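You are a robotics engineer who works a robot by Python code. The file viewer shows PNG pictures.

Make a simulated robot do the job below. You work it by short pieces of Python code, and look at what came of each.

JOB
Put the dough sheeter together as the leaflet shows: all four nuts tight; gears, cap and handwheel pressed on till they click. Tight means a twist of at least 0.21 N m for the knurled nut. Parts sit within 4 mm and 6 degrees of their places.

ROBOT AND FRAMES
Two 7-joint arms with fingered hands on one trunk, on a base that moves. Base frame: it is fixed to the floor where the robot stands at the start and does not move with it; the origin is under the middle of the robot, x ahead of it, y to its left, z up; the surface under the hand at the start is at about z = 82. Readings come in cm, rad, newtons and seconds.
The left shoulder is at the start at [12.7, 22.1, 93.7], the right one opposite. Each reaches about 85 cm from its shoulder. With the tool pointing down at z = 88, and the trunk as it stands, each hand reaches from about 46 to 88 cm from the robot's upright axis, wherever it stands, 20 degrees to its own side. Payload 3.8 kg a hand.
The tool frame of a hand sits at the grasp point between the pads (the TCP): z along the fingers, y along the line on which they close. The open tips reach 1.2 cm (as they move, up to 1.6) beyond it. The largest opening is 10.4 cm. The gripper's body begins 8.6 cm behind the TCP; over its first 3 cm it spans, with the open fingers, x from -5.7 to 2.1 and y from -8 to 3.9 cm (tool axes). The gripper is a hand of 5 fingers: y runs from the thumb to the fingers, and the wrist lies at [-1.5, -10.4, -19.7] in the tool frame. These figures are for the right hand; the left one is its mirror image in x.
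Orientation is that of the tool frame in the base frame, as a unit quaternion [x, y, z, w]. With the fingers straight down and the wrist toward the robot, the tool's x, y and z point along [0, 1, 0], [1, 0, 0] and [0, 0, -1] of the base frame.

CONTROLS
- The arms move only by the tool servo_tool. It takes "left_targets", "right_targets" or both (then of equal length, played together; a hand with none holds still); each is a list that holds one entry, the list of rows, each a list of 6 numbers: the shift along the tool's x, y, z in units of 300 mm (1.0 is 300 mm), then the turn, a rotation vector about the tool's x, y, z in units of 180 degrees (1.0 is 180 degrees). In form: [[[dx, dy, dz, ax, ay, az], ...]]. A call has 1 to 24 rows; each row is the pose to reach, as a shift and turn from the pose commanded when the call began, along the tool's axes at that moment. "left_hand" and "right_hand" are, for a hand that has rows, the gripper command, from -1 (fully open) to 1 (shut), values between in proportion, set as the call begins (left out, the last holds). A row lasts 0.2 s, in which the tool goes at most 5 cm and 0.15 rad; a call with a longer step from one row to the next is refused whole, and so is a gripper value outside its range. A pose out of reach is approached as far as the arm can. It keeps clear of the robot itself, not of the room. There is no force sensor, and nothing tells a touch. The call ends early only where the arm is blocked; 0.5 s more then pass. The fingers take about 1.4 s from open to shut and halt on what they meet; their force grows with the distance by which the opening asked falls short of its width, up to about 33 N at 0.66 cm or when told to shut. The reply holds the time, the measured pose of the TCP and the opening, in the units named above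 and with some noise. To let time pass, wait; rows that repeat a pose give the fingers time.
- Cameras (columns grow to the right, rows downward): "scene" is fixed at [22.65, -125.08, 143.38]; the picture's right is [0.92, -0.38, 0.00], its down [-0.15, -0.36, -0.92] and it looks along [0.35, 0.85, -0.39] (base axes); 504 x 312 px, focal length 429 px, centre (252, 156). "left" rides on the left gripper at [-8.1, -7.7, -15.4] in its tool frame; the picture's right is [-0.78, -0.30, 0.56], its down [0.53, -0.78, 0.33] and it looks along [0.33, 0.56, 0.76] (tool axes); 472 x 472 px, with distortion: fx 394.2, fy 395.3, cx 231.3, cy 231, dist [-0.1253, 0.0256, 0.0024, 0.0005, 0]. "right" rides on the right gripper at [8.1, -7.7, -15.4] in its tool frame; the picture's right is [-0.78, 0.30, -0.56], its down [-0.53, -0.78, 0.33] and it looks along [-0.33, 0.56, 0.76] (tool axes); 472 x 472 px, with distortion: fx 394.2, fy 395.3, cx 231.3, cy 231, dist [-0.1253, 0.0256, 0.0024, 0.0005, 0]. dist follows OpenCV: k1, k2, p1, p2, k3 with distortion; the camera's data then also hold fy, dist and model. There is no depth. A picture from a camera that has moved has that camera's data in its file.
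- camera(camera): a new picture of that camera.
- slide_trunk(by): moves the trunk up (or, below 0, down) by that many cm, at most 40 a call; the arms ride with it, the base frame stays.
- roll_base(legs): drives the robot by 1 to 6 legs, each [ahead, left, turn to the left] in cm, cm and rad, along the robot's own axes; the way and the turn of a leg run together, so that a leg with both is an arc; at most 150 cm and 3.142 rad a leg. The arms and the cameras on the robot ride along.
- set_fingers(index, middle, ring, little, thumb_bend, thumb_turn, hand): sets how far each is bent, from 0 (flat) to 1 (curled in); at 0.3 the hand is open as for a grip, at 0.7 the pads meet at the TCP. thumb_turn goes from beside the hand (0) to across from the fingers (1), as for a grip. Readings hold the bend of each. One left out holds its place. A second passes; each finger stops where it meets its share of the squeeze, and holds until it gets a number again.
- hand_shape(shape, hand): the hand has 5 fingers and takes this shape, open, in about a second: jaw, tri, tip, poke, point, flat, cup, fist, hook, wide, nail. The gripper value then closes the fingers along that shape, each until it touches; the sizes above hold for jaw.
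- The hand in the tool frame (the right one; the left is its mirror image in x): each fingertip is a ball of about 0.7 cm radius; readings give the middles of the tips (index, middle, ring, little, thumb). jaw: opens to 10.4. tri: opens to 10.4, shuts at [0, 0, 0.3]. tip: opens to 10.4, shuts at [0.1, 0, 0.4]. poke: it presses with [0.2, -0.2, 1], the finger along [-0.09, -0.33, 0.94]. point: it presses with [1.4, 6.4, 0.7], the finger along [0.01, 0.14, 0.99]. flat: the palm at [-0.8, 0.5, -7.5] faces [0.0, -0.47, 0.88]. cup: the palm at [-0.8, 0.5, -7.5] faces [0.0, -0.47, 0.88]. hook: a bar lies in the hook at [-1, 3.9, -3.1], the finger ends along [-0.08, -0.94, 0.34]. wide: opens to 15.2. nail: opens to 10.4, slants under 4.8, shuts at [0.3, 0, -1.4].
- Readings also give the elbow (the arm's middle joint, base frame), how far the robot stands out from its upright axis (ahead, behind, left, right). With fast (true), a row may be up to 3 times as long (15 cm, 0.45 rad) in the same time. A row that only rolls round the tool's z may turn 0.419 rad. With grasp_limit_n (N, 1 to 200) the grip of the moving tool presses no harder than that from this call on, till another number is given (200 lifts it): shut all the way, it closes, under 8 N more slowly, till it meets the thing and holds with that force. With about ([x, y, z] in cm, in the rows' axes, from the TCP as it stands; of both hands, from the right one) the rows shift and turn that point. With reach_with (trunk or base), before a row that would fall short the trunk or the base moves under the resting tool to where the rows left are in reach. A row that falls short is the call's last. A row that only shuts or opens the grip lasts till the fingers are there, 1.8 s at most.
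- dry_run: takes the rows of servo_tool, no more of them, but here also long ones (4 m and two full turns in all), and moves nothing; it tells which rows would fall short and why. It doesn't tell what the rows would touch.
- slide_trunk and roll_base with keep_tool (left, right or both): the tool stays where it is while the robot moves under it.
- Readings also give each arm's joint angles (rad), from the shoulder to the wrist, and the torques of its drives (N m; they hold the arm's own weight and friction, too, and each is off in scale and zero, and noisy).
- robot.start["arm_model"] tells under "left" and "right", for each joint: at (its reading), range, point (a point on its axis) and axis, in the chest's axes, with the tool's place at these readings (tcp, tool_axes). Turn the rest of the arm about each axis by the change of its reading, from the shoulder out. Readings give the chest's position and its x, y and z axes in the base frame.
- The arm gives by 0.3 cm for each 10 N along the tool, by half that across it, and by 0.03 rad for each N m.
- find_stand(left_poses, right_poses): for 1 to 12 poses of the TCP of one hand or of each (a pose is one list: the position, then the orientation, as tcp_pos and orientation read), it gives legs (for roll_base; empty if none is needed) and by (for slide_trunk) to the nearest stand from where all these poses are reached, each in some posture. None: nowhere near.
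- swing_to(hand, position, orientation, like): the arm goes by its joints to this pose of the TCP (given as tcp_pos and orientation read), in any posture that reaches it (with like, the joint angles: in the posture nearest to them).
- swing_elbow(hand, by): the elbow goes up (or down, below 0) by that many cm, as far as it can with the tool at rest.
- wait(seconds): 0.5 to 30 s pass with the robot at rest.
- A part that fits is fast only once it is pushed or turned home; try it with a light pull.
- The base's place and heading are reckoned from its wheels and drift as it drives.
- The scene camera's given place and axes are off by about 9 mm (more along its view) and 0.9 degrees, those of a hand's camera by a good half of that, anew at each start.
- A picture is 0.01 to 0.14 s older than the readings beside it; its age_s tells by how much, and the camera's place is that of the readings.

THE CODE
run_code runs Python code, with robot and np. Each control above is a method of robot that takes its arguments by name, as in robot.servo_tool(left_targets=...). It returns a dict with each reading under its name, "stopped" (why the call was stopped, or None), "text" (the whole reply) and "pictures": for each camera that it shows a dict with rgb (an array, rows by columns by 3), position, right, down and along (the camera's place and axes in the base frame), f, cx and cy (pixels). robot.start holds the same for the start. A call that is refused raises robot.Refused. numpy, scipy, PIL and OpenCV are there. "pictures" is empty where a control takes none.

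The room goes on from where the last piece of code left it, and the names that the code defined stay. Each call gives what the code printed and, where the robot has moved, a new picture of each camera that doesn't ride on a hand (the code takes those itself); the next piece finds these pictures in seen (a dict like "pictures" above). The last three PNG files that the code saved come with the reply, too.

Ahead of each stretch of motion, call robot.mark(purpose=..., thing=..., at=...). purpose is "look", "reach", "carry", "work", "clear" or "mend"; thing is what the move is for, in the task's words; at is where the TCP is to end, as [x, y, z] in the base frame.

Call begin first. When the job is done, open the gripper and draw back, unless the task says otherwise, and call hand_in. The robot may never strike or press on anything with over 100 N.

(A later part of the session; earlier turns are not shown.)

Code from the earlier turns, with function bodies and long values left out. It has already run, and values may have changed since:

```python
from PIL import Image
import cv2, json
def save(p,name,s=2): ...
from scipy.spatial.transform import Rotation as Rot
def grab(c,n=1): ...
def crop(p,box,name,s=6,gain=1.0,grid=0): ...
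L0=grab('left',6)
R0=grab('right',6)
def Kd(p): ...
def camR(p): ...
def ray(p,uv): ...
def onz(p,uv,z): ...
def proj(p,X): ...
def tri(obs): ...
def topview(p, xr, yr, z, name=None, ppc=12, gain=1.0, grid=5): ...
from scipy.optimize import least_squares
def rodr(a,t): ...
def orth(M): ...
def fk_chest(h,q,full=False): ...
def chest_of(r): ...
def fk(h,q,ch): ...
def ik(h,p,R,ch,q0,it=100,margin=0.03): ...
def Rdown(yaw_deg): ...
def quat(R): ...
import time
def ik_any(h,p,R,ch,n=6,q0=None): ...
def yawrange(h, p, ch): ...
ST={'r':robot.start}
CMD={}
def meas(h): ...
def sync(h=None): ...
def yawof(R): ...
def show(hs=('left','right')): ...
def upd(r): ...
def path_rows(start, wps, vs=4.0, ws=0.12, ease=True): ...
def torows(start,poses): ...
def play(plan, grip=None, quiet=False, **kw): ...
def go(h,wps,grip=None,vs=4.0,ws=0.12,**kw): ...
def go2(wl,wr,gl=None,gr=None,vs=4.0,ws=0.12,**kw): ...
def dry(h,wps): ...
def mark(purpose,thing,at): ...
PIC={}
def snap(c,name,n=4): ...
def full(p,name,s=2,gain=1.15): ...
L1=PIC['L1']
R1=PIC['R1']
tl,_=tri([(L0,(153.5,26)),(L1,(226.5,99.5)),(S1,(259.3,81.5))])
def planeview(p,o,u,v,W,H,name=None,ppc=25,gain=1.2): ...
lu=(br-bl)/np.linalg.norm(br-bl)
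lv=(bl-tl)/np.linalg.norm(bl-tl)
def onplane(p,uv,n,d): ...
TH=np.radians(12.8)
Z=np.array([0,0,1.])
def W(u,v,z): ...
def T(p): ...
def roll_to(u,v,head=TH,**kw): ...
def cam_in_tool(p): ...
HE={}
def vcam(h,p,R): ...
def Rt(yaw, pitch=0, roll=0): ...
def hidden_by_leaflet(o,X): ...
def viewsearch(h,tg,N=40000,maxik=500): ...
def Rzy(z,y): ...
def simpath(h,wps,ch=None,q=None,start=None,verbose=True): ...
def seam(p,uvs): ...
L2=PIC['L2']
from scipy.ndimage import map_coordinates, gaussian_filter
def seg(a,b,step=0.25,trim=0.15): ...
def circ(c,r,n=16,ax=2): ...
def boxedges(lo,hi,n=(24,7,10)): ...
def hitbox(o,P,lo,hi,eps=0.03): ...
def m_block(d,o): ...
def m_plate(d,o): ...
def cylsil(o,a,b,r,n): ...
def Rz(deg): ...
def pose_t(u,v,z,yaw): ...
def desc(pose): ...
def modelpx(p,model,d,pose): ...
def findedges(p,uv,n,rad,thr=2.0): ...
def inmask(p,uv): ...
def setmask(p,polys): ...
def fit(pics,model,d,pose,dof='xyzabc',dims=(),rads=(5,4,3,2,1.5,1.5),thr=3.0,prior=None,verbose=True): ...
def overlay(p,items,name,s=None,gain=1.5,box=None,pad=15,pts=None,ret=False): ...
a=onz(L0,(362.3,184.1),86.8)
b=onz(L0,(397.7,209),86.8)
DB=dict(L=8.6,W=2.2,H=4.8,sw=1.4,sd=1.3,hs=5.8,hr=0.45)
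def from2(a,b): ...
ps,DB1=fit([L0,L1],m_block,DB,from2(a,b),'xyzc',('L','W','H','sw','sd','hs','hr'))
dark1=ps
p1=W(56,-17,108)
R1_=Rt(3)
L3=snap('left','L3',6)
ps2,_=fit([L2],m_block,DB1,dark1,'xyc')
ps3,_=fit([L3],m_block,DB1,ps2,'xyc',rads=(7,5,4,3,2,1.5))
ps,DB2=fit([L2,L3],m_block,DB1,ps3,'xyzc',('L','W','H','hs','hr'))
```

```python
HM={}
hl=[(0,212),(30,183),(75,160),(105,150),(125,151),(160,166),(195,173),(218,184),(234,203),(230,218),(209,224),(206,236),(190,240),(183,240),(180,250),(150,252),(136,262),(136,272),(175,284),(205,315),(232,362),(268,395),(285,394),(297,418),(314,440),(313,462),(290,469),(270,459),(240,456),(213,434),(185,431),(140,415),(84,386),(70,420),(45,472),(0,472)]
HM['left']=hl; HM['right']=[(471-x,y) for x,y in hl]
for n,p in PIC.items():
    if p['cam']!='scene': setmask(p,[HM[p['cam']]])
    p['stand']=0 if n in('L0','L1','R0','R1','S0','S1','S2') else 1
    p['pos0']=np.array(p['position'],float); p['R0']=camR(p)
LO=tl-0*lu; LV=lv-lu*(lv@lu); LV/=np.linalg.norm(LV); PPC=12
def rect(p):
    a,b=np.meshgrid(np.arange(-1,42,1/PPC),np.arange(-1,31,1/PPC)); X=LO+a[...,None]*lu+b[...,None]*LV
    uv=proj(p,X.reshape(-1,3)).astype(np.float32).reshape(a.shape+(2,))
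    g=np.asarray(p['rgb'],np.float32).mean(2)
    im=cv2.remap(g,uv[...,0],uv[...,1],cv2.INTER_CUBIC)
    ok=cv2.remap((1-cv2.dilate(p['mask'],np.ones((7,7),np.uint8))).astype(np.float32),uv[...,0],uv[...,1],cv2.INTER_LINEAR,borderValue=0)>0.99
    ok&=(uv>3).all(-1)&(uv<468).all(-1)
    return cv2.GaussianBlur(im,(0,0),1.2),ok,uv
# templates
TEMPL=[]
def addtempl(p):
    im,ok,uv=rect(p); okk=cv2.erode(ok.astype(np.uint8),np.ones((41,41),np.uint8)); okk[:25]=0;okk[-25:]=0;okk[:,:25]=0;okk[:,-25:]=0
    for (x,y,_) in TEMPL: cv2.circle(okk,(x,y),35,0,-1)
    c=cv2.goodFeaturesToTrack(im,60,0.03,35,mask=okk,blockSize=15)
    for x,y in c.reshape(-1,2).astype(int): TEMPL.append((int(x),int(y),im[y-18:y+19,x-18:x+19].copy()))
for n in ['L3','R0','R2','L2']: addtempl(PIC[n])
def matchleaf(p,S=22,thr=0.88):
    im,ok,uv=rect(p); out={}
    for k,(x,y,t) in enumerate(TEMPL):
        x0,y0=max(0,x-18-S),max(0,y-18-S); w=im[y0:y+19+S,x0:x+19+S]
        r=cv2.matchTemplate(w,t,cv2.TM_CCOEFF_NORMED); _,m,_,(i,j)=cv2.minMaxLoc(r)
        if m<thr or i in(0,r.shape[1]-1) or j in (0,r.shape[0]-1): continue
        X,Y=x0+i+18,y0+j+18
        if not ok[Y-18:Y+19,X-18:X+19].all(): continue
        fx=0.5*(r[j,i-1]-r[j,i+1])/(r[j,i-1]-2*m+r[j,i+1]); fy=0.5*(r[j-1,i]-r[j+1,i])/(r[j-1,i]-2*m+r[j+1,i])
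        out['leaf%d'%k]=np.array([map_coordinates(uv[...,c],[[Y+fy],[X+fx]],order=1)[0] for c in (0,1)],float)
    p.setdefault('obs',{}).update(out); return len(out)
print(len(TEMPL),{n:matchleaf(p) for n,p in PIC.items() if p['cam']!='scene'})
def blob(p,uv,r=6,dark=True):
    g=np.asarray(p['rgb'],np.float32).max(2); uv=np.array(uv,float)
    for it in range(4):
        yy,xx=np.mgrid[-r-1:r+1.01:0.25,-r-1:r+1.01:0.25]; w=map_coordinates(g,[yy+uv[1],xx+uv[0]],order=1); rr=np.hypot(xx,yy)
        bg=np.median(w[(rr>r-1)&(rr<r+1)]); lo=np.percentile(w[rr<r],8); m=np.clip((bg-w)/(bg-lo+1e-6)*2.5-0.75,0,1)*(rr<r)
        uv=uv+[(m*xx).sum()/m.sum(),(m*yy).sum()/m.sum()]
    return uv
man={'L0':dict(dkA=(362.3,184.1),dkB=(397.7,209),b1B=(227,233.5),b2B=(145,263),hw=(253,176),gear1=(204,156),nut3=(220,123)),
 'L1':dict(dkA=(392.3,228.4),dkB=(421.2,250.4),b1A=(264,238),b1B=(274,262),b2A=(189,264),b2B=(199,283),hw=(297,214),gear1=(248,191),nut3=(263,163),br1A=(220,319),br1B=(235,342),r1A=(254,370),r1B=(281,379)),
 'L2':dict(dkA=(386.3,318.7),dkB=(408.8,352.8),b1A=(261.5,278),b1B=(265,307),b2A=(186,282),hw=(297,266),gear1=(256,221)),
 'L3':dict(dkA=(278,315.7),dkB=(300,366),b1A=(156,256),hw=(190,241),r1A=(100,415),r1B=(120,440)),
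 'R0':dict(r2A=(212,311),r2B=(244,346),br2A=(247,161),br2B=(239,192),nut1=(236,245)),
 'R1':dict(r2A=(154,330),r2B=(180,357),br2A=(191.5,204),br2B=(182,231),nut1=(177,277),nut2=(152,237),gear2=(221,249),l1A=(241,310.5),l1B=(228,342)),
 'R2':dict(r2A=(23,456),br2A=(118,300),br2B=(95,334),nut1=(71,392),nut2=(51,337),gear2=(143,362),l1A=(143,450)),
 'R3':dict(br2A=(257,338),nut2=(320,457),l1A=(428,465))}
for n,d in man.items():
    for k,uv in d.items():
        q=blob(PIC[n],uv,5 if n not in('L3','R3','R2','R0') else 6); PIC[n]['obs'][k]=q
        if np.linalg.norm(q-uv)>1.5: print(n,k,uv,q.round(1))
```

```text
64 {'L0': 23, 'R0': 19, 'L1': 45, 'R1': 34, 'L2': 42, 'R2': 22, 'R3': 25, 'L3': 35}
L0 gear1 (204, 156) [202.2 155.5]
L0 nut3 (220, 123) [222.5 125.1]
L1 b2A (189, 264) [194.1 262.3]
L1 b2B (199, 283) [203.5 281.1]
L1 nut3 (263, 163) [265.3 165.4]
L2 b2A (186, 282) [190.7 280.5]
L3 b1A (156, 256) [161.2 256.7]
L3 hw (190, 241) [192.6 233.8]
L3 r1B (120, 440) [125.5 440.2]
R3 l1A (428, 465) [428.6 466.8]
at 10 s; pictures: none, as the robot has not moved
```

```python
from scipy.sparse import lil_matrix
CAL={'left':np.zeros(6),'right':np.zeros(6)}; STAND={0:np.zeros(3),1:np.zeros(3)}; PTS={}; REFSTAND=[1]
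PIV=W(56,-25,0)
def standT(s):
    R=Rz(np.degrees(s[2])); return R,np.r_[s[:2],0]+PIV-R@PIV
def campose(p,cal,st,nz=np.zeros(6),src='cam'):
    if src=='cam': pos,R=p['pos0'],p['R0']
    else:
        h=p['cam']; Rr=Rot.from_quat(p['rd'][h+'_orientation']).as_matrix(); pos=np.array(p['rd'][h+'_tcp_pos'])+Rr@HE[h][0]; R=Rr@HE[h][1]
    pos=pos+R@cal[:3]+nz[:3]; R=Rot.from_rotvec(nz[3:]).as_matrix()@R@Rot.from_rotvec(cal[3:]).as_matrix()
    Rs,ts=standT(st); return Rs@pos+ts,Rs@R
def setcam(p,pos,R):
    p['position']=pos; p['right'],p['down'],p['along']=R[:,0],R[:,1],R[:,2]
def BA(names=None,src='cam',sp=0.05,sr=0.001,apply=True,verbose=True):
    names=names or [n for n,p in PIC.items() if p.get('obs') and p['cam']!='scene']
    cnt={}
    for n in names:
        for k in PIC[n]['obs']: cnt.setdefault(k,[]).append(n)
    keys=[k for k,v in cnt.items() if len(v)>=2]; ki={k:i for i,k in enumerate(keys)}
    stands=sorted({PIC[n]['stand'] for n in names}); si={s:i for i,s in enumerate(stands)}
    X0=[]
    for k in keys:
        if k in PTS: X0.append(PTS[k])
        elif k.startswith('leaf'): x,y,_=TEMPL[int(k[4:])]; X0.append(LO+(x/PPC-1)*lu+(y/PPC-1)*LV)
        else: X0.append(tri([(PIC[n],PIC[n]['obs'][k]) for n in cnt[k]])[0])
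    o1=12; o2=o1+3*len(stands); o3=o2+6*len(names); o4=o3+3*len(keys)
    leaf=[i for i,k in enumerate(keys) if k.startswith('leaf')]; ln=np.cross(lu,LV)
    x=np.r_[CAL['left'],CAL['right'],np.concatenate([STAND.get(s,np.zeros(3)) for s in stands]),np.zeros(6*len(names)),np.ravel(X0),np.zeros(3)]
    ob=[([ki[k] for k in PIC[n]['obs'] if k in ki],np.array([v for k,v in PIC[n]['obs'].items() if k in ki])) for n in names]
    def cam(x,j):
        p=PIC[names[j]]; c=0 if p['cam']=='left' else 6; s=o1+3*si[p['stand']]
        return campose(p,x[c:c+6],x[s:s+3],x[o2+6*j:o2+6*j+6],src)
    def rob(r): return r/np.sqrt(1+np.abs(r)/2)
    def camres(x,j,X):
        q=dict(PIC[names[j]]); setcam(q,*cam(x,j)); return (proj(q,X[ob[j][0]]).reshape(-1,2)-ob[j][1]).ravel()
    def f(x):
        X=x[o3:o4].reshape(-1,3); r=[rob(camres(x,j,X)/0.3) for j in range(len(names))]
        r.append(x[:12]/np.tile([.35]*3+[.007]*3,2)); r.append(np.concatenate([x[o1+3*i:o1+3*i+3]/([1e-3,1e-3,1e-5] if s==REFSTAND[0] else [1.5,1.5,.02]) for s,i in si.items()]))
        r.append(x[o2:o3]/np.tile([sp]*3+[sr]*3,len(names))); D=X[leaf]-LO
        r.append((D@ln-x[o4]-x[o4+1]*(D@lu)-x[o4+2]*(D@LV))/0.02)
        return np.concatenate(r)
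    for it in range(12):
        r=f(x); J=np.zeros((len(r),len(x)))
        for i in list(range(o2))+list(range(o4,o4+3)):
            d=np.zeros(len(x)); d[i]=1e-5; J[:,i]=(f(x+d)-r)/1e-5
        rows=np.cumsum([0]+[2*len(o[0]) for o in ob]); base=rows[-1]+12+3*len(stands)
        for c in range(6):
            d=np.zeros(len(x)); d[o2+c:o3:6]=1e-5; g=(f(x+d)-r)/1e-5
            for j in range(len(names)): J[rows[j]:rows[j+1],o2+6*j+c]=g[rows[j]:rows[j+1]]; J[base+6*j+c,o2+6*j+c]=g[base+6*j+c]
        pr=np.concatenate([np.repeat(o[0],2) for o in ob]).astype(int); lb=base+6*len(names)
        for c in range(3):
            d=np.zeros(len(x)); d[o3+c:o4:3]=1e-5; g=(f(x+d)-r)/1e-5
            J[np.arange(rows[-1]),o3+3*pr+c]=g[:rows[-1]]; J[lb+np.arange(len(leaf)),o3+3*np.array(leaf)+c]=g[lb:]
        H=J.T@J+1e-6*np.eye(len(x)); dx=-np.linalg.solve(H,J.T@r); x=x+dx
        if np.abs(dx).max()<2e-3: break
    r=f(x); X=x[o3:o4].reshape(-1,3); sd=np.sqrt(np.diag(np.linalg.inv(H)))
    if verbose:
        print(src,'cost %.0f'%(r@r),'n',len(r)-len(x))
        print('left',x[:3].round(2),np.degrees(x[3:6]).round(2),'sd',sd[:3].round(2),np.degrees(sd[3:6]).round(2)); print('right',x[6:9].round(2),np.degrees(x[9:12]).round(2),'sd',sd[6:9].round(2),np.degrees(sd[9:12]).round(2))
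        print('stands',{s:x[o1+3*i:o1+3*i+3].round(3).tolist() for s,i in si.items()})
        for j,n in list(enumerate(names))[-12:]:
            e=camres(x,j,X); print(' ',n,len(e)//2,'med %.2f max %.1f'%(np.median(np.abs(e)),np.abs(e).max()),x[o2+6*j:o2+6*j+3].round(2),np.degrees(x[o2+6*j+3:o2+6*j+6]).round(2))
    if apply:
        CAL['left'],CAL['right']=x[:6].copy(),x[6:12].copy()
        for s,i in si.items(): STAND[s]=x[o1+3*i:o1+3*i+3].copy()
        for k,i in ki.items(): PTS[k]=X[i].copy()
        for n,p in PIC.items():
            if p['cam']!='scene' and n not in names: setcam(p,*campose(p,CAL[p['cam']],STAND.get(p['stand'],np.zeros(3))))
        for j,n in enumerate(names): setcam(PIC[n],*cam(x,j))
BA(src='tcp',apply=False); BA(src='cam')
print({k:T(v).round(2).tolist() for k,v in PTS.items() if not k.startswith('leaf')})
```

```text
tcp cost 709 n 410
left [-0.21  0.24 -0.12] [0.33 0.2  0.37] sd [0.15 0.16 0.24] [0.14 0.12 0.16]
right [0.3  0.33 0.55] [-0.6   0.49 -0.04] sd [0.11 0.18 0.21] [0.1  0.12 0.17]
stands {0: [0.239, -0.313, -0.002], 1: [-0.0, 0.0, 0.0]}
  L0 30 med 0.04 max 0.8 [-0.    0.01 -0.08] [0.01 0.07 0.01]
  R0 24 med 0.04 max 0.2 [-0.03 -0.01 -0.02] [ 0.01  0.04 -0.02]
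  L1 56 med 0.04 max 2.7 [-0.01 -0.01  0.05] [ 0.02 -0.02 -0.01]
  R1 42 med 0.04 max 2.3 [ 0.04  0.01 -0.01] [-0.   -0.03  0.01]
  L2 49 med 0.03 max 1.6 [ 0.01  0.01 -0.01] [-0.01 -0.01 -0.01]
  R2 29 med 0.04 max 3.7 [ 0.03 -0.    0.01] [ 0.01 -0.01  0.01]
  R3 28 med 0.09 max 68.2 [-0.03 -0.01  0.02] [-0.    0.02  0.03]
  L3 41 med 0.03 max 5.5 [-0.    0.    0.04] [ 0.01 -0.04  0.  ]
cam cost 709 n 410
left [-0.    0.55 -0.18] [ 0.2  -0.05  0.14] sd [0.15 0.16 0.24] [0.14 0.12 0.16]
right [0.25 0.31 0.72] [-0.44  0.26 -0.34] sd [0.11 0.18 0.21] [0.1  0.12 0.17]
stands {0: [-0.024, -0.445, -0.002], 1: [0.0, 0.0, 0.0]}
  L0 30 med 0.04 max 0.8 [ 0.03 -0.01 -0.01] [-0.02 -0.01 -0.02]
  R0 24 med 0.04 max 0.2 [0.02 0.02 0.05] [ 0.01 -0.05  0.02]
  L1 56 med 0.04 max 2.6 [-0.04  0.01  0.02] [0.01 0.03 0.03]
  R1 42 med 0.04 max 2.1 [-0.02 -0.02 -0.02] [-0.01  0.03 -0.04]
  L2 49 med 0.02 max 1.7 [ 0.02  0.02 -0.02] [ 0.01 -0.02 -0.02]
  R2 29 med 0.04 max 3.4 [-0.04 -0.04  0.01] [-0.06  0.04  0.01]
  R3 28 med 0.09 max 67.9 [ 0.05  0.03 -0.03] [ 0.02 -0.03 -0.04]
  L3 41 med 0.05 max 5.6 [-0.02 -0.01  0.01] [0.01 0.02 0.  ]
{'dkA': [61.71, -9.9, 87.13], 'dkB': [56.13, -10.38, 87.1], 'b1B': [74.72, 8.89, 83.23], 'b2B': [80.38, 22.29, 86.3], 'hw': [78.02, -0.46, 84.65], 'gear1': [91.6, 4.06, 83.39], 'nut3': [92.64, -2.45, 83.87], 'r2A': [52.61, -49.99, 83.05], 'r2B': [49.74, -54.85, 82.95], 'br2A': [74.45, -51.81, 83.5], 'br2B': [68.9, -51.02, 83.54], 'nut1': [61.15, -51.59, 83.95], 'b1A': [80.8, 7.75, 81.79], 'b2A': [89.05, 23.29, 82.58], 'r1A': [61.47, 23.94, 82.84], 'r1B': [57.23, 20.7, 81.56], 'nut2': [65.11, -45.94, 85.75], 'gear2': [68.5, -58.76, 83.41], 'l1A': [58.12, -62.22, 86.54]}
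at 10 s; pictures: none, as the robot has not moved
```

```python
for n,p in PIC.items():
    for k in list(p.get('obs',{})):
        if k in ('b1A','b1B','b2A','b2B','hw','nut3','nut1','nut2','gear1','gear2','r1B'): del p['obs'][k]
PIC['R3']['obs'].pop('l1A')
BA()
print({k:T(v).round(2).tolist() for k,v in PTS.items() if k in('dkA','dkB','r2A','r2B','br2A','br2B','l1A','r1A')})
def tipsw(p,h=None):
    h=h or p['cam']; r=p['rd']; R=Rot.from_quat(r[h+'_orientation']).as_matrix(); Rs,ts=standT(STAND[p['stand']])
    return (np.array(r[h+'_tcp_pos'])+np.array(r[h+'_fingertips'])@R.T)@Rs.T+ts
def m_ball(d,o):
    w=o/np.linalg.norm(o); a=np.cross(w,[0.3,0.5,0.8]); a/=np.linalg.norm(a); b=np.cross(w,a); E=circ((0,0,0),d['r'],40)
    M=np.array([a,b,w]); E=np.c_[E[:,:3]@M,E[:,3:]@M]; return E,np.ones(len(E),bool)
for n,nm in (('L3','a.png'),('R1','b.png')):
    q=dict(PIC[n]); q['mask']=None
    overlay(q,[(m_ball,dict(r=0.7),(t,np.eye(3))) for t in tipsw(q)],nm,gain=1.8,pad=25)
```

```text
cam cost 43 n 383
left [-0.11  0.55 -0.18] [ 0.17 -0.09  0.16] sd [0.16 0.16 0.24] [0.14 0.12 0.17]
right [0.21 0.22 0.66] [-0.45  0.25 -0.32] sd [0.11 0.18 0.21] [0.1  0.12 0.18]
stands {0: [-0.046, -0.412, -0.003], 1: [0.0, 0.0, 0.0]}
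  L0 25 med 0.03 max 0.2 [ 0.02 -0.02 -0.  ] [-0.02 -0.01 -0.01]
  R0 23 med 0.04 max 0.2 [0.03 0.02 0.03] [ 0.02 -0.04  0.02]
  L1 48 med 0.03 max 0.2 [-0.03  0.02  0.02] [0.   0.03 0.02]
  R1 39 med 0.03 max 0.2 [-0.01 -0.02 -0.03] [-0.01  0.03 -0.03]
  L2 44 med 0.03 max 0.1 [ 0.02  0.01 -0.01] [ 0.02 -0.03 -0.01]
  R2 26 med 0.04 max 0.2 [-0.03 -0.03  0.01] [-0.06  0.02  0.01]
  R3 26 med 0.08 max 0.6 [ 0.03  0.02 -0.02] [ 0.02 -0.01 -0.03]
  L3 38 med 0.03 max 0.2 [-0.02 -0.   -0.  ] [0.01 0.02 0.01]
{'dkA': [61.75, -9.75, 87.16], 'dkB': [56.17, -10.24, 87.14], 'r2A': [52.64, -49.89, 83.0], 'r2B': [49.76, -54.75, 82.92], 'br2A': [74.52, -51.73, 83.45], 'br2B': [68.96, -50.92, 83.5], 'r1A': [61.49, 24.07, 82.94], 'l1A': [58.15, -62.07, 86.64]}
at 10 s; pictures: a.png, b.png
```

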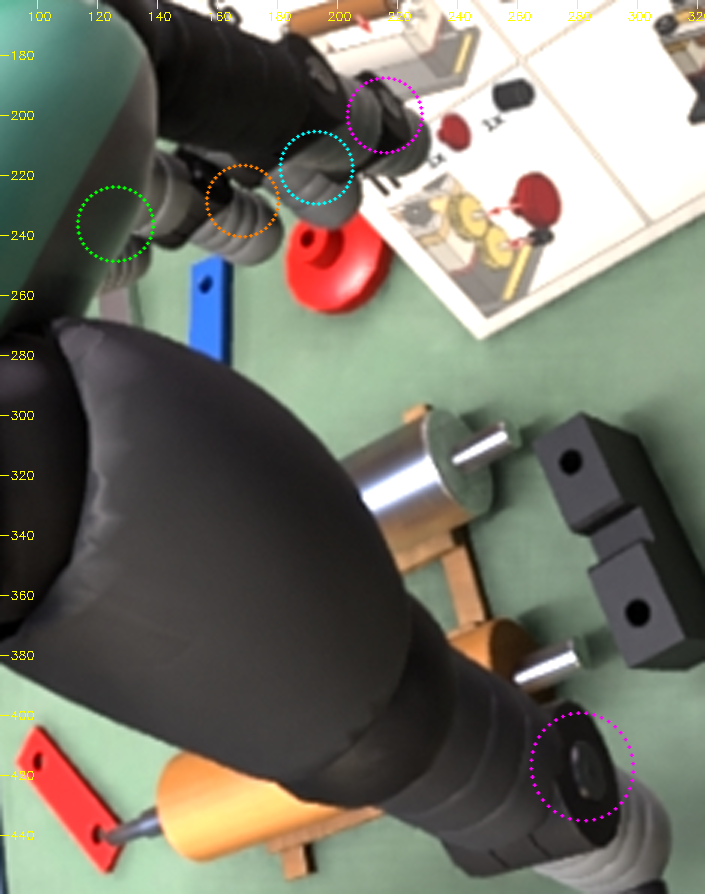

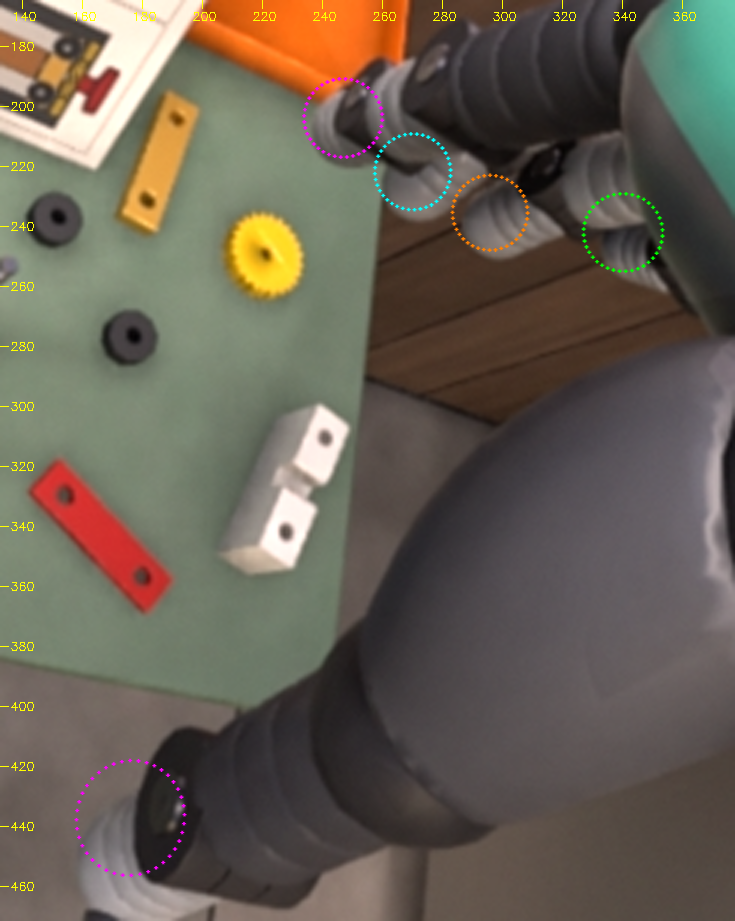

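```python
for n,nm in (('L3','a.png'),('R1','b.png')):
    q=dict(PIC[n]); q['mask']=None; setcam(q,*campose(q,np.zeros(6),STAND[q['stand']]))
    print(proj(q,tipsw(q)).round(1))
    overlay(q,[(m_ball,dict(r=0.7),(t,np.eye(3))) for t in tipsw(q)],nm,gain=1.8,box=(100,170,340,472) if n=='L3' else (132,170,372,472),s=4)
```

```text
[[213.2 208.7]
 [190.2 225.9]
 [165.4 236.9]
 [122.6 245. ]
 [278.1 431. ]]
[[251.7 212.4]
 [274.2 229.5]
 [299.2 242.6]
 [342.3 248.9]
 [186.  438.4]]
at 10 s; pictures: a.png, b.png
```

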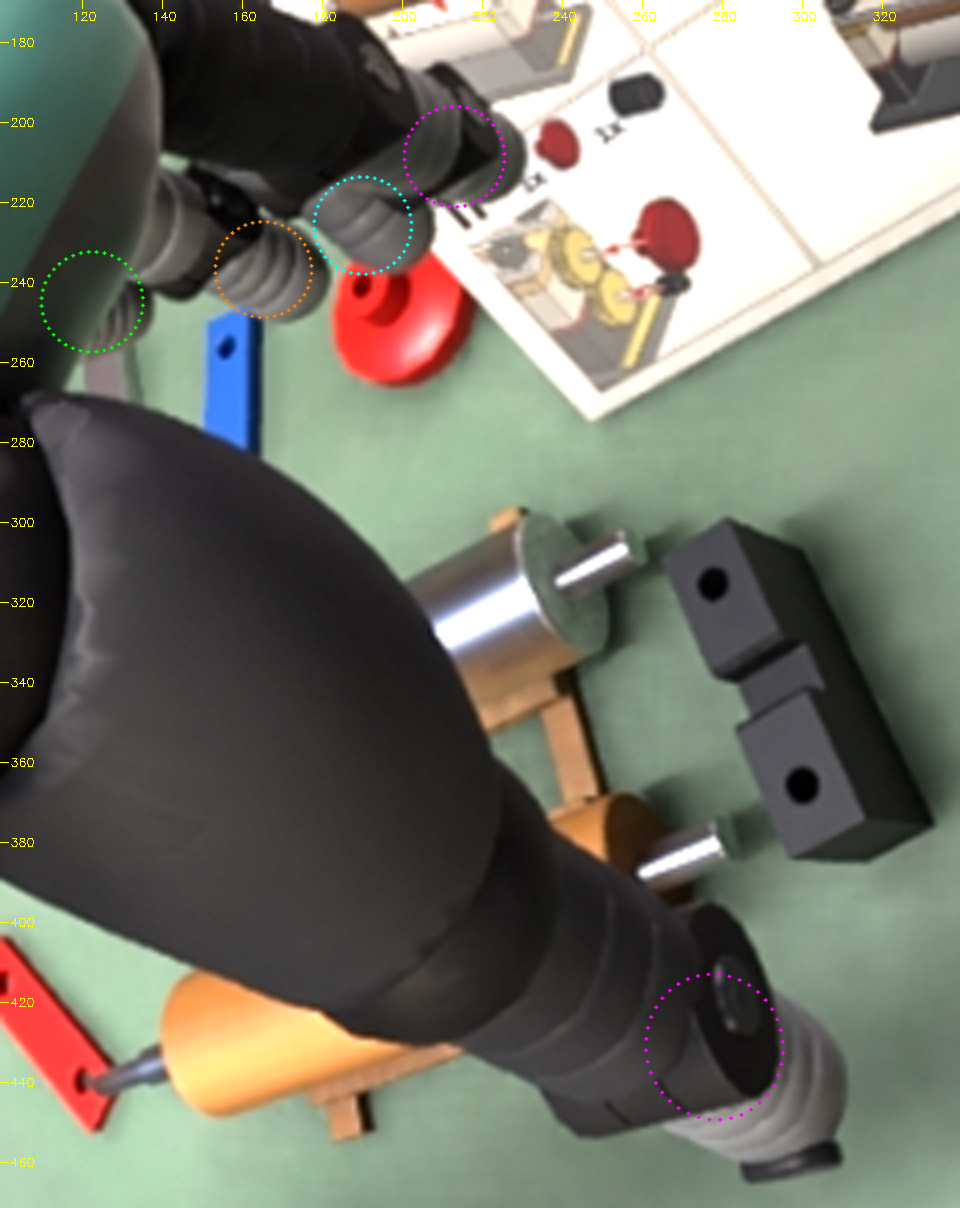

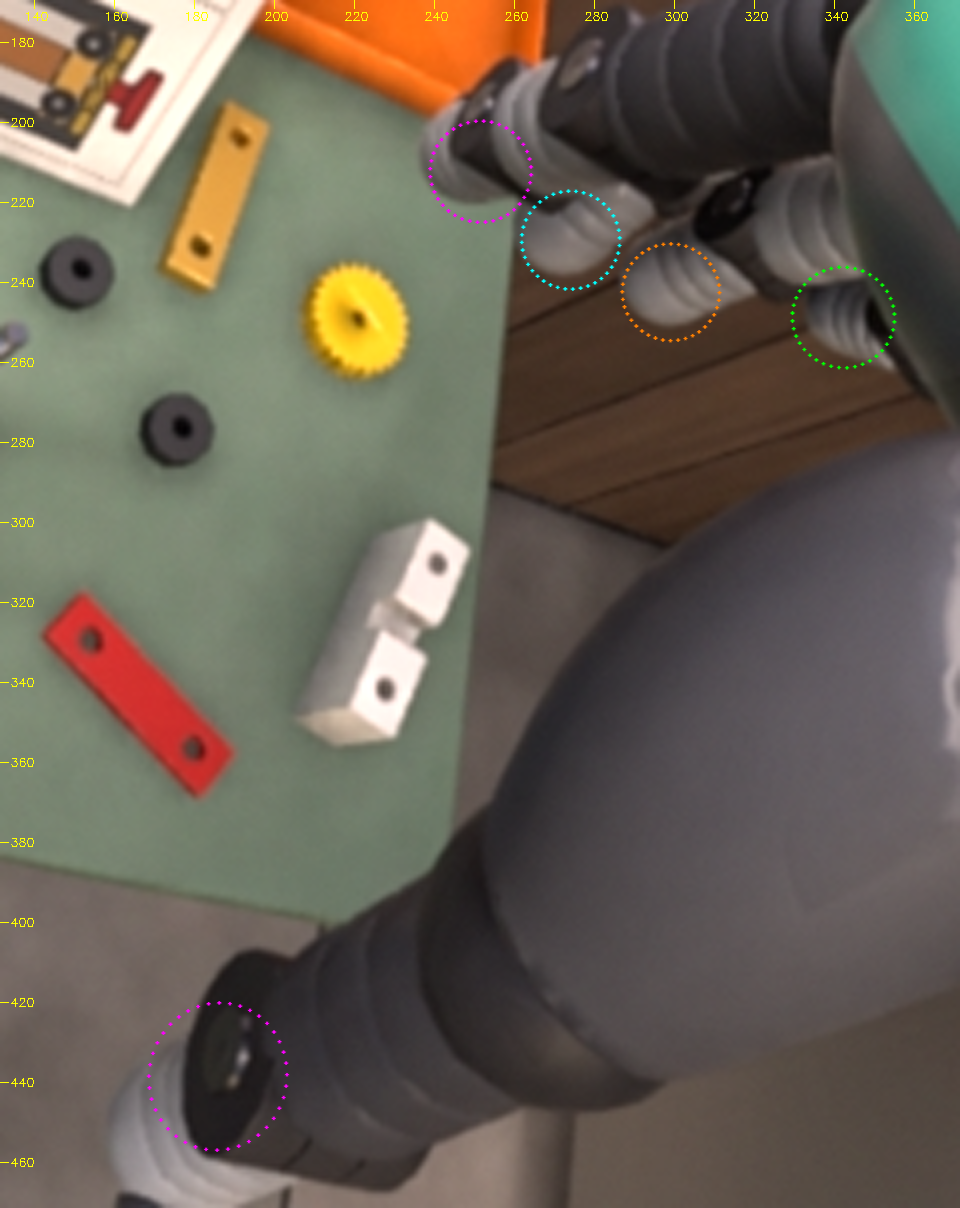

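```python
TIPOBS={'left':np.array([(219,208.5),(196,226),(170,238.5),(293,441)]),'right':np.array([(248,208.5),(273,226),(299,239),(175,448)])}
def updHE():
    for h in ('left','right'):
        cs=[]
        for n,p in PIC.items():
            if p['cam']==h:
                r=p['rd']; t=np.array(r[h+'_tcp_pos']); R=Rot.from_quat(r[h+'_orientation']).as_matrix(); cs.append((R.T@(p['pos0']-t),R.T@p['R0']))
        HE[h]=(np.mean([c[0] for c in cs],0),orth(np.mean([c[1] for c in cs],0)))
updHE()
def hecal(h,cal=None):
    cal=CAL[h] if cal is None else cal
    return HE[h][0]+HE[h][1]@cal[:3], HE[h][1]@Rot.from_rotvec(cal[3:]).as_matrix()
def tipres(x):
    out=[]
    for h,c in (('left',0),('right',6)):
        q=dict(PIC['L0']); setcam(q,*hecal(h,x[c:c+6])); t=np.array(robot.start[h+'_fingertips'])[[0,1,2,4]]
        out.append(((proj(q,t)-TIPOBS[h])/np.array([2.5,2.5,2.5,6])[:,None]).ravel())
    return np.concatenate(out)
import inspect
BASRC='''
def BA(names=None,src='cam',sp=0.04,sr=0.0007,apply=True,verbose=True,nshow=6):
    updHE()
    names=names or [n for n,p in PIC.items() if p.get('obs') and p['cam']!='scene']
    cnt={}
    for n in names:
        for k in PIC[n]['obs']: cnt.setdefault(k,[]).append(n)
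    keys=[k for k,v in cnt.items() if len(v)>=2]; ki={k:i for i,k in enumerate(keys)}
    names=[n for n in names if any(k in ki for k in PIC[n]['obs'])]
    stands=sorted({PIC[n]['stand'] for n in names}); si={s:i for i,s in enumerate(stands)}
    X0=[]
    for k in keys:
        if k in PTS: X0.append(PTS[k])
        elif k.startswith('leaf'): x,y,_=TEMPL[int(k[4:])]; X0.append(LO+(x/PPC-1)*lu+(y/PPC-1)*LV)
        else: X0.append(tri([(PIC[n],PIC[n]['obs'][k]) for n in cnt[k]])[0])
    o1=12; o2=o1+3*len(stands); o3=o2+6*len(names); o4=o3+3*len(keys)
    leaf=[i for i,k in enumerate(keys) if k.startswith('leaf')]; ln=np.cross(lu,LV)
    x=np.r_[CAL['left'],CAL['right'],np.concatenate([STAND.get(s,np.zeros(3)) for s in stands]),np.zeros(6*len(names)),np.ravel(X0),np.zeros(3)]
    ob=[([ki[k] for k in PIC[n]['obs'] if k in ki],np.array([v for k,v in PIC[n]['obs'].items() if k in ki])) for n in names]
    def cam(x,j):
        p=PIC[names[j]]; c=0 if p['cam']=='left' else 6; s=o1+3*si[p['stand']]
        return campose(p,x[c:c+6],x[s:s+3],x[o2+6*j:o2+6*j+6],src)
    def rob(r): return r/np.sqrt(1+np.abs(r)/2)
    def camres(x,j,X):
        q=dict(PIC[names[j]]); setcam(q,*cam(x,j)); return (proj(q,X[ob[j][0]]).reshape(-1,2)-ob[j][1]).ravel()
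    def f(x):
        X=x[o3:o4].reshape(-1,3); r=[rob(camres(x,j,X)/0.2) for j in range(len(names))]
        r.append(x[:12]/np.tile([.35]*3+[.007]*3,2)); r.append(np.concatenate([x[o1+3*i:o1+3*i+3]/([1e-3,1e-3,1e-5] if s==REFSTAND[0] else [1.5,1.5,.02]) for s,i in si.items()]))
        r.append(x[o2:o3]/np.tile([sp]*3+[sr]*3,len(names))); D=X[leaf]-LO
        r.append((D@ln-x[o4]-x[o4+1]*(D@lu)-x[o4+2]*(D@LV))/0.02); r.append(tipres(x))
        return np.concatenate(r)
    for it in range(12):
        r=f(x); J=np.zeros((len(r),len(x)))
        for i in list(range(o2))+list(range(o4,o4+3)):
            d=np.zeros(len(x)); d[i]=1e-5; J[:,i]=(f(x+d)-r)/1e-5
        rows=np.cumsum([0]+[2*len(o[0]) for o in ob]); base=rows[-1]+12+3*len(stands)
        for c in range(6):
            d=np.zeros(len(x)); d[o2+c:o3:6]=1e-5; g=(f(x+d)-r)/1e-5
            for j in range(len(names)): J[rows[j]:rows[j+1],o2+6*j+c]=g[rows[j]:rows[j+1]]; J[base+6*j+c,o2+6*j+c]=g[base+6*j+c]
        pr=np.concatenate([np.repeat(o[0],2) for o in ob]).astype(int); lb=base+6*len(names)
        for c in range(3):
            d=np.zeros(len(x)); d[o3+c:o4:3]=1e-5; g=(f(x+d)-r)/1e-5
            J[np.arange(rows[-1]),o3+3*pr+c]=g[:rows[-1]]; J[lb+np.arange(len(leaf)),o3+3*np.array(leaf)+c]=g[lb:lb+len(leaf)]
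        H=J.T@J+1e-6*np.eye(len(x)); dx=-np.linalg.solve(H,J.T@r); x=x+dx
        if np.abs(dx).max()<2e-3: break
    r=f(x); X=x[o3:o4].reshape(-1,3); sd=np.sqrt(np.diag(np.linalg.inv(H)))
    if verbose:
        print(src,'cost %.0f'%(r@r),'n',len(r)-len(x),'tips',tipres(x).round(1))
        print('left',x[:3].round(2),np.degrees(x[3:6]).round(2),'sd',sd[:3].round(2),np.degrees(sd[3:6]).round(2)); print('right',x[6:9].round(2),np.degrees(x[9:12]).round(2),'sd',sd[6:9].round(2),np.degrees(sd[9:12]).round(2))
        print('stands',{s:x[o1+3*i:o1+3*i+3].round(3).tolist() for s,i in list(si.items())[-3:]})
        for j,n in list(enumerate(names))[-nshow:]:
            e=camres(x,j,X); print(' ',n,len(e)//2,'med %.2f max %.1f'%(np.median(np.abs(e)),np.abs(e).max()),x[o2+6*j:o2+6*j+3].round(2),np.degrees(x[o2+6*j+3:o2+6*j+6]).round(2))
    if apply:
        CAL['left'],CAL['right']=x[:6].copy(),x[6:12].copy()
        for s,i in si.items(): STAND[s]=x[o1+3*i:o1+3*i+3].copy()
        for k,i in ki.items(): PTS[k]=X[i].copy()
        for n,p in PIC.items():
            if p['cam']!='scene' and n not in names: setcam(p,*campose(p,CAL[p['cam']],STAND.get(p['stand'],np.zeros(3))))
        for j,n in enumerate(names): setcam(PIC[n],*cam(x,j))
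'''
exec(BASRC); BA(nshow=8)
print({k:T(v).round(2).tolist() for k,v in PTS.items() if k in('dkA','dkB','r2A','r2B','br2A','br2B','l1A','r1A')})
def snap(c,name,n=6,mask=True,leaf=True):
    p=grab(c,n); p['rd']={k:v for k,v in ST['r'].items() if k not in('pictures','arm_model','text')}; p['cam']=c; p['stand']=REFSTAND[0]
    p['pos0']=np.array(p['position'],float); p['R0']=camR(p); p['cmd']=dict(CMD); PIC[name]=p
    if c!='scene':
        setcam(p,*campose(p,CAL[c],STAND.get(p['stand'],np.zeros(3)))); setmask(p,[HM[c]] if mask else [])
        if leaf: print(name,'leaf pts',matchleaf(p))
    return p
dark1,DB=fit([L0,L1,L2,L3],m_block,DB2,from2(PTS['dkA'],PTS['dkB']),'xyzc',('L','W','H','hs','hr'))
# base plate: origin = middle between the four rods on the plate's top; x along the short side (away from robot), y to the left
def m_base(d,o):
    hs,ls,rr,rh,Wd,y0,y1,H=[d[k] for k in ('hs','ls','rr','rh','W','y0','y1','H')]; E=[]; vis=[]
    z0=d.get('z0',0)
    for sy in (-1,1):
        for sx in (-1,1):
            c=np.array([sx*hs/2,sy*ls/2,0]); zz=z0[(sy+1)//2] if isinstance(z0,(list,tuple)) else z0
            e=cylsil(o,c+[0,0,zz+0.2],c+[0,0,rh-0.3],rr,30); E.append(e); vis.append(np.ones(len(e),bool))
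            e=circ(c+[0,0,rh],d['tr'],20); E.append(e); vis.append(np.ones(len(e),bool)&d.get('tips',True))
            e=circ(c+[0,0,zz],rr,14); E.append(e); vis.append((((e[:,:2]-c[:2])@(o-c)[:2])>0.3*rr*np.linalg.norm((o-c)[:2]))&(zz==0))
    e=boxedges((-Wd/2,y0,-H),(Wd/2,y1,0),(24,40,0)); P=e[:,:3]; v=~hitbox(o,P,(-Wd/2,y0,-H),(Wd/2,y1,0),0.01); top=np.abs(P[:,2])<1e-6
    for ax,s,b in ((0,-1,-Wd/2),(0,1,Wd/2),(1,-1,y0),(1,1,y1)):
        if s*(o[ax]-b)>0: v&=~(top&(np.abs(P[:,ax]-b)<1e-6))
    E.append(e); vis.append(v&d.get('plate',True)); E=np.vstack(E); vis=np.concatenate(vis)
    for lo,hi in d.get('occ',[]): vis&=~hitbox(o,E[:,:3],lo,hi)
    return E,vis
tA=onz(L3,(360,258),96.3); tB=onz(L3,(388.3,336),96.3); fA=onz(L3,(400.5,295.5),83.3); fB=onz(L3,(422.7,352.7),83.3)
print(T(tA),T(tB),T(fA),T(fB))
print(T(onz(R0,(148,245),83.3)),T(onz(R0,(129,294.5),83.3)))
```

```text
cam cost 90 n 399 tips [-0.2 -0.5 -0.4 -0.4 -0.  -0.8 -0.7 -1.2  0.1 -0.4 -0.4 -0.2 -0.2  0.2
  0.3  0.2]
left [-0.31  0.17  0.42] [ 0.25 -0.07  0.41] sd [0.08 0.07 0.12] [0.1  0.09 0.09]
right [ 0.17 -0.11  1.18] [-0.46  0.18 -0.07] sd [0.06 0.07 0.11] [0.07 0.09 0.1 ]
stands {0: [-0.067, -0.205, -0.003], 1: [0.0, 0.0, 0.0]}
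  L0 25 med 0.03 max 0.2 [ 0.02 -0.01 -0.  ] [-0.01 -0.01 -0.01]
  R0 23 med 0.04 max 0.2 [0.04 0.03 0.04] [ 0.02 -0.04  0.02]
  L1 48 med 0.03 max 0.2 [-0.04  0.02  0.02] [-0.    0.03  0.02]
  R1 39 med 0.03 max 0.2 [-0.02 -0.04 -0.02] [-0.02  0.03 -0.04]
  L2 44 med 0.03 max 0.1 [ 0.03  0.01 -0.02] [ 0.02 -0.02 -0.01]
  R2 26 med 0.03 max 0.2 [-0.03 -0.04  0.01] [-0.05  0.02  0.01]
  R3 26 med 0.07 max 0.6 [ 0.04  0.03 -0.01] [ 0.03 -0.02 -0.04]
  L3 38 med 0.03 max 0.2 [-0.03 -0.01 -0.02] [0.01 0.03 0.01]
{'dkA': [62.44, -9.56, 86.95], 'dkB': [56.86, -10.02, 86.92], 'r2A': [53.2, -49.66, 82.67], 'r2B': [50.3, -54.5, 82.58], 'br2A': [75.05, -51.56, 83.15], 'br2B': [69.51, -50.74, 83.18], 'r1A': [62.32, 24.27, 82.79], 'l1A': [58.66, -61.86, 86.27]}
uvz [59.65 -9.79 86.91] yaw 4.74 zaxis [-0.004 -0.     1.   ] {'L': 8.393, 'W': 2.205, 'H': 4.725, 'hs': 5.604, 'hr': 0.419} n 763 med 0.09 sd [0.005 0.004 0.013 0.001 0.012 0.007 0.029 0.014 0.005]
[ 59.91118788 -21.03186831  96.3       ] [ 54.16301286 -20.42232514  96.3       ] [ 59.78772828 -21.08179207  83.3       ] [ 54.09471521 -20.48858276  83.3       ]
[ 57.88291894 -40.39730497  83.3       ] [ 52.10586476 -39.62127107  83.3       ]
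at 10 s; pictures: none, as the robot has not moved
```

```python
BD=dict(hs=5.6,ls=19.2,rr=0.38,tr=0.3,rh=13.0,W=11.8,y0=-12.9,y1=12.9,H=1.1)
base=pose_t(55.9,-30.3,83.3,-6.3)
R0,R1=PIC['R0'],PIC['R1']
base,BD=fit([L0,L1,L3,R0,R1],m_base,BD,base,'xyzc',('ls','rh','W','y0','y1'),rads=(8,6,5,4,3,2))
base,BD=fit([L0,L1,L3,R0,R1],m_base,BD,base,'xyzc',('hs','ls','rr','tr','rh','W','y0','y1','H'),rads=(3,2,1.5,1.5))
overlay(L3,[(m_base,BD,base)],'a.png',gain=1.8,box=(345,225,472,400))
overlay(R0,[(m_base,BD,base)],'b.png',gain=2.0,box=(90,170,230,350))
```

```text
uvz [ 55.8  -30.29  83.6 ] yaw -6.14 zaxis [0. 0. 1.] {'ls': 18.999, 'rh': 13.384, 'W': 11.944, 'y0': -12.248, 'y1': 12.49} n 929 med 0.13 sd [0.005 0.004 0.019 0.    0.008 0.021 0.012 0.01  0.008]
uvz [ 55.8  -30.3   83.63] yaw -6.08 zaxis [0. 0. 1.] {'hs': 5.611, 'ls': 19.004, 'rr': 0.384, 'tr': 0.29, 'rh': 13.388, 'W': 11.921, 'y0': -12.228, 'y1': 12.486, 'H': 1.214} n 919 med 0.12 sd [0.006 0.004 0.038 0.    0.007 0.008 0.002 0.005 0.037 0.026 0.014 0.012
 0.088]
at 10 s; pictures: a.png, b.png
```

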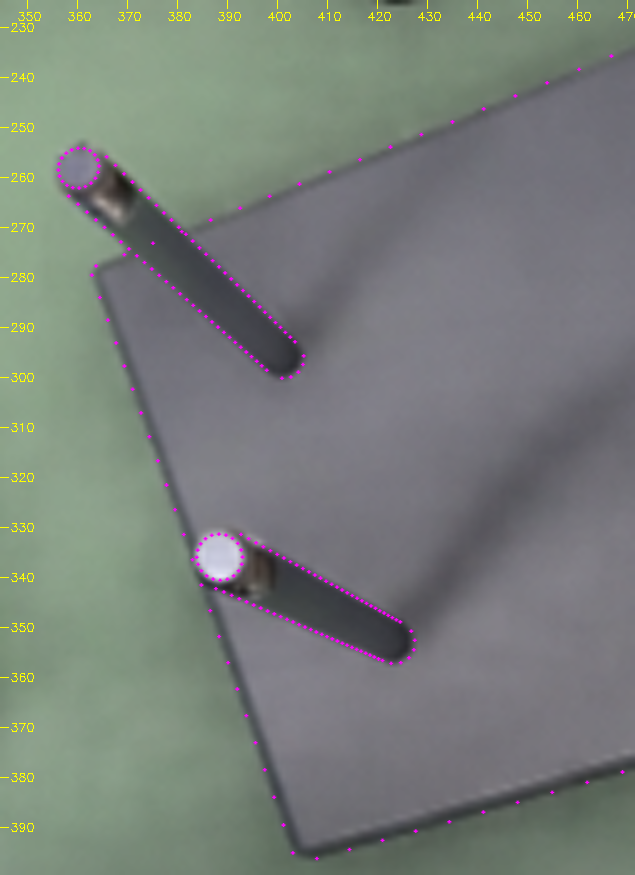

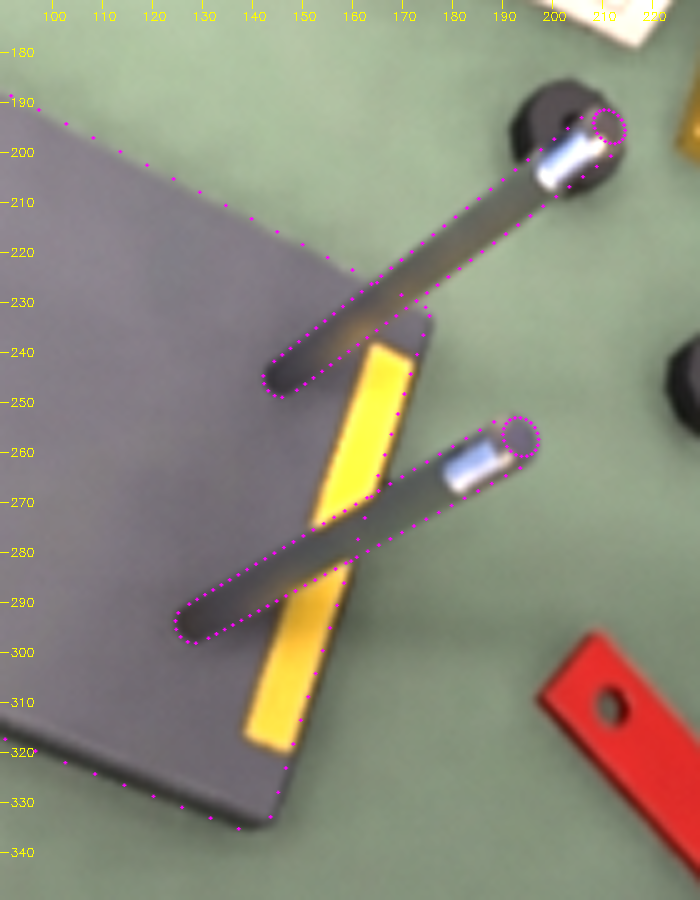

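```python
BD.update(hs=5.6,ls=19.0,rr=0.375,tr=0.29,H=1.3); DB.update(L=8.4,W=2.2,H=4.72,hs=5.6,hr=0.42,sw=1.6,sd=1.4)
r=upd(robot.hand_shape(shape='tip',hand='left'))
print(r['left_fingertips'],r['left_bend'],r['left_gripper_width']); show(['left'])
for w in (8.4,2.2):
    try:
        d=robot.dry_run(left_targets=[[[0,0,0,0,0,0]]],left_hand=0.0); print(d['text'])
    except Exception as e: print(e)
    break
```

```text
[[0.15, 5.85, 0.31], [0.97, -0.38, -4.54], [2.5, -0.79, -5.34], [3.62, -0.9, -5.74], [0.02, -5.87, 0.25]] [0.3, 0.92, 0.94, 0.93, 0.3, 0.97] 10.34
left p [ 58.2   -4.07 108.13] d [-0.17  0.1   0.13] drot [0.  0.3 0. ] yaw 15.8 z [-0.  0. -1.] w 10.34 q [ 2.12  0.67 -1.48  2.1   1.36 -1.64  1.45] elb [34.83, 24.22, 122.68]
t 10.9 stopped None
every row is in reach
left fingertips at the last pose, as now bent (base frame): [[63.9, -2.6, 107.8], [57.8, -3.4, 112.7], [57.0, -2.0, 113.4], [56.5, -1.0, 113.8], [52.7, -5.8, 107.9]]
at 11 s; pictures: scene
```

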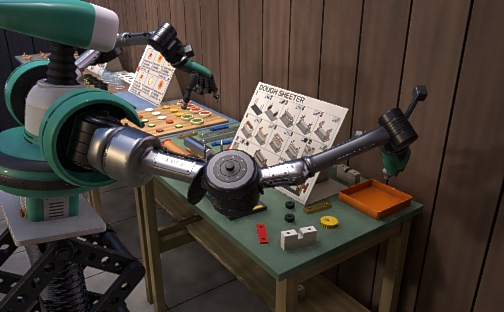

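```python
def pose_yaw(pose):
    x=T(pose[1][:,0]); return np.degrees(np.arctan2(x[1],x[0]))
def tcp_est(p):
    # tool pose from the (calibrated) camera pose of a picture
    t,Rc=hecal(p['cam']); R=camR(p)@Rc.T; return np.array(p['position'])-R@t,R
def inhand(p,pose):
    t,R=tcp_est(p); return R.T@(pose[0]-t),R.T@pose[1]
def dh(rel): return 'pos %s x %s z %s'%(rel[0].round(2),rel[1][:,0].round(3),rel[1][:,2].round(3))
Rg=Rt(pose_yaw(dark1)); pg=dark1[0]-Rg@np.array([0.08,0,0])+[0,0,-0.75]
go('left',[(pg+[0,0,12],Rg),(pg+[0,0,4],Rg,3)])
L4=snap('left','L4',mask=False); full(L4,'a.png',2,1.6)
ps,_=fit([L4],m_block,DB,dark1,'xyzc'); print(dh(inhand(L4,ps))); overlay(L4,[(m_block,DB,ps)],'b.png',gain=2)
```

```text
NOTE ["left joints allow a turn about the tool's z of: [4.014, -1.745]"]
left p [60.51  3.45 90.46] d [ 0.15 -0.15  0.3 ] drot [-0.2 -0.   0. ] yaw 17.6 z [ 0. -0. -1.] w 10.4 q [ 1.82  0.89 -1.75  2.18  0.9  -1.35  1.48] elb [31.51, 28.73, 114.37]
t 13.0 stopped None
L4 leaf pts 6
uvz [59.76 -9.76 86.69] yaw 6.81 zaxis [-0.004 -0.001  1.   ] {} n 41 med 0.21 sd [0.016 0.035 0.055 0.006]
pos [ 0.29 -0.04  3.53] x [ 0.037  0.999 -0.004] z [-0.002 -0.003 -1.   ]
at 13 s; pictures: scene, a.png, b.png
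```

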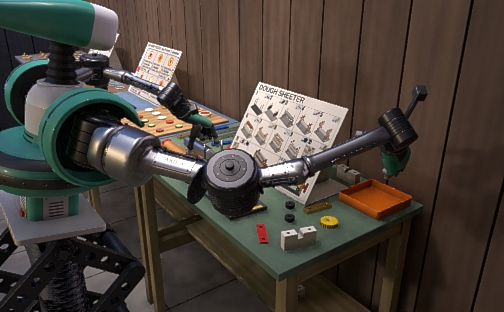

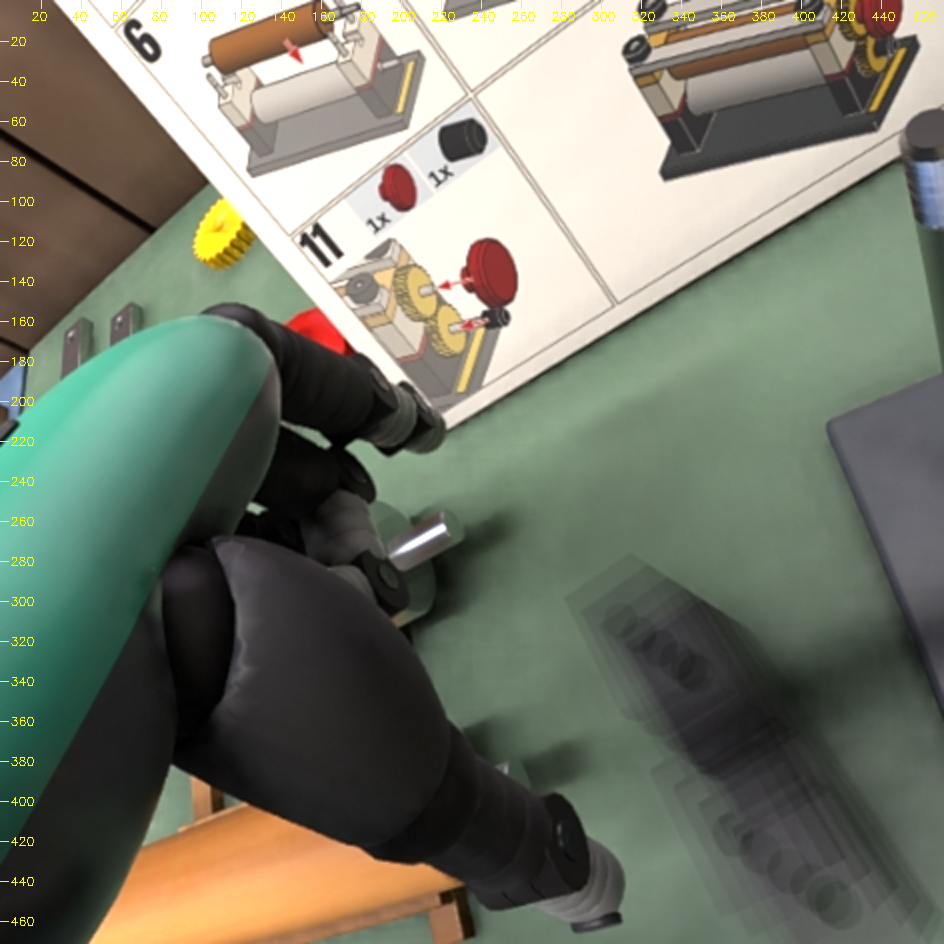

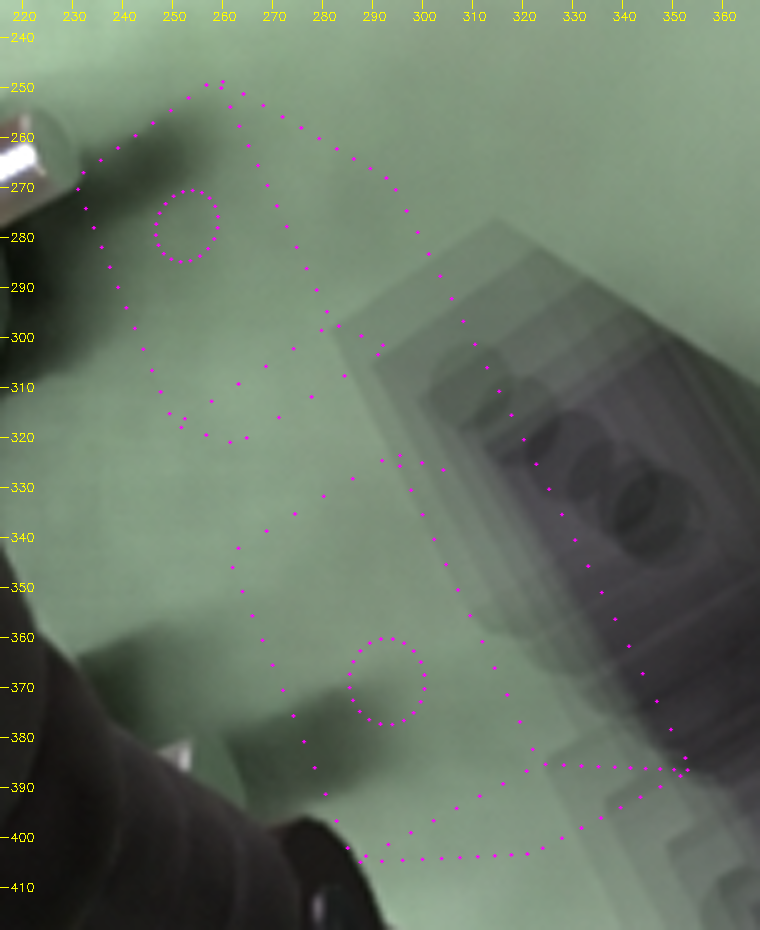

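```python
a=robot.camera(camera='left')['pictures']['left']; time.sleep(0.5); b=robot.camera(camera='left')['pictures']['left']
print(np.abs(np.asarray(a['rgb'],float)-np.asarray(b['rgb'],float)).mean(),np.abs(np.asarray(a['rgb'],float)-np.asarray(b['rgb'],float)).max())
L4=snap('left','L4',mask=False); full(L4,'a.png',2,1.6)
S3=snap('scene','S3'); crop(S3,(130,90,300,230),'b.png',6,1.4,grid=10)
```

```text
4.011030115867088 14.0
L4 leaf pts 6
at 13 s; pictures: a.png, b.png
```

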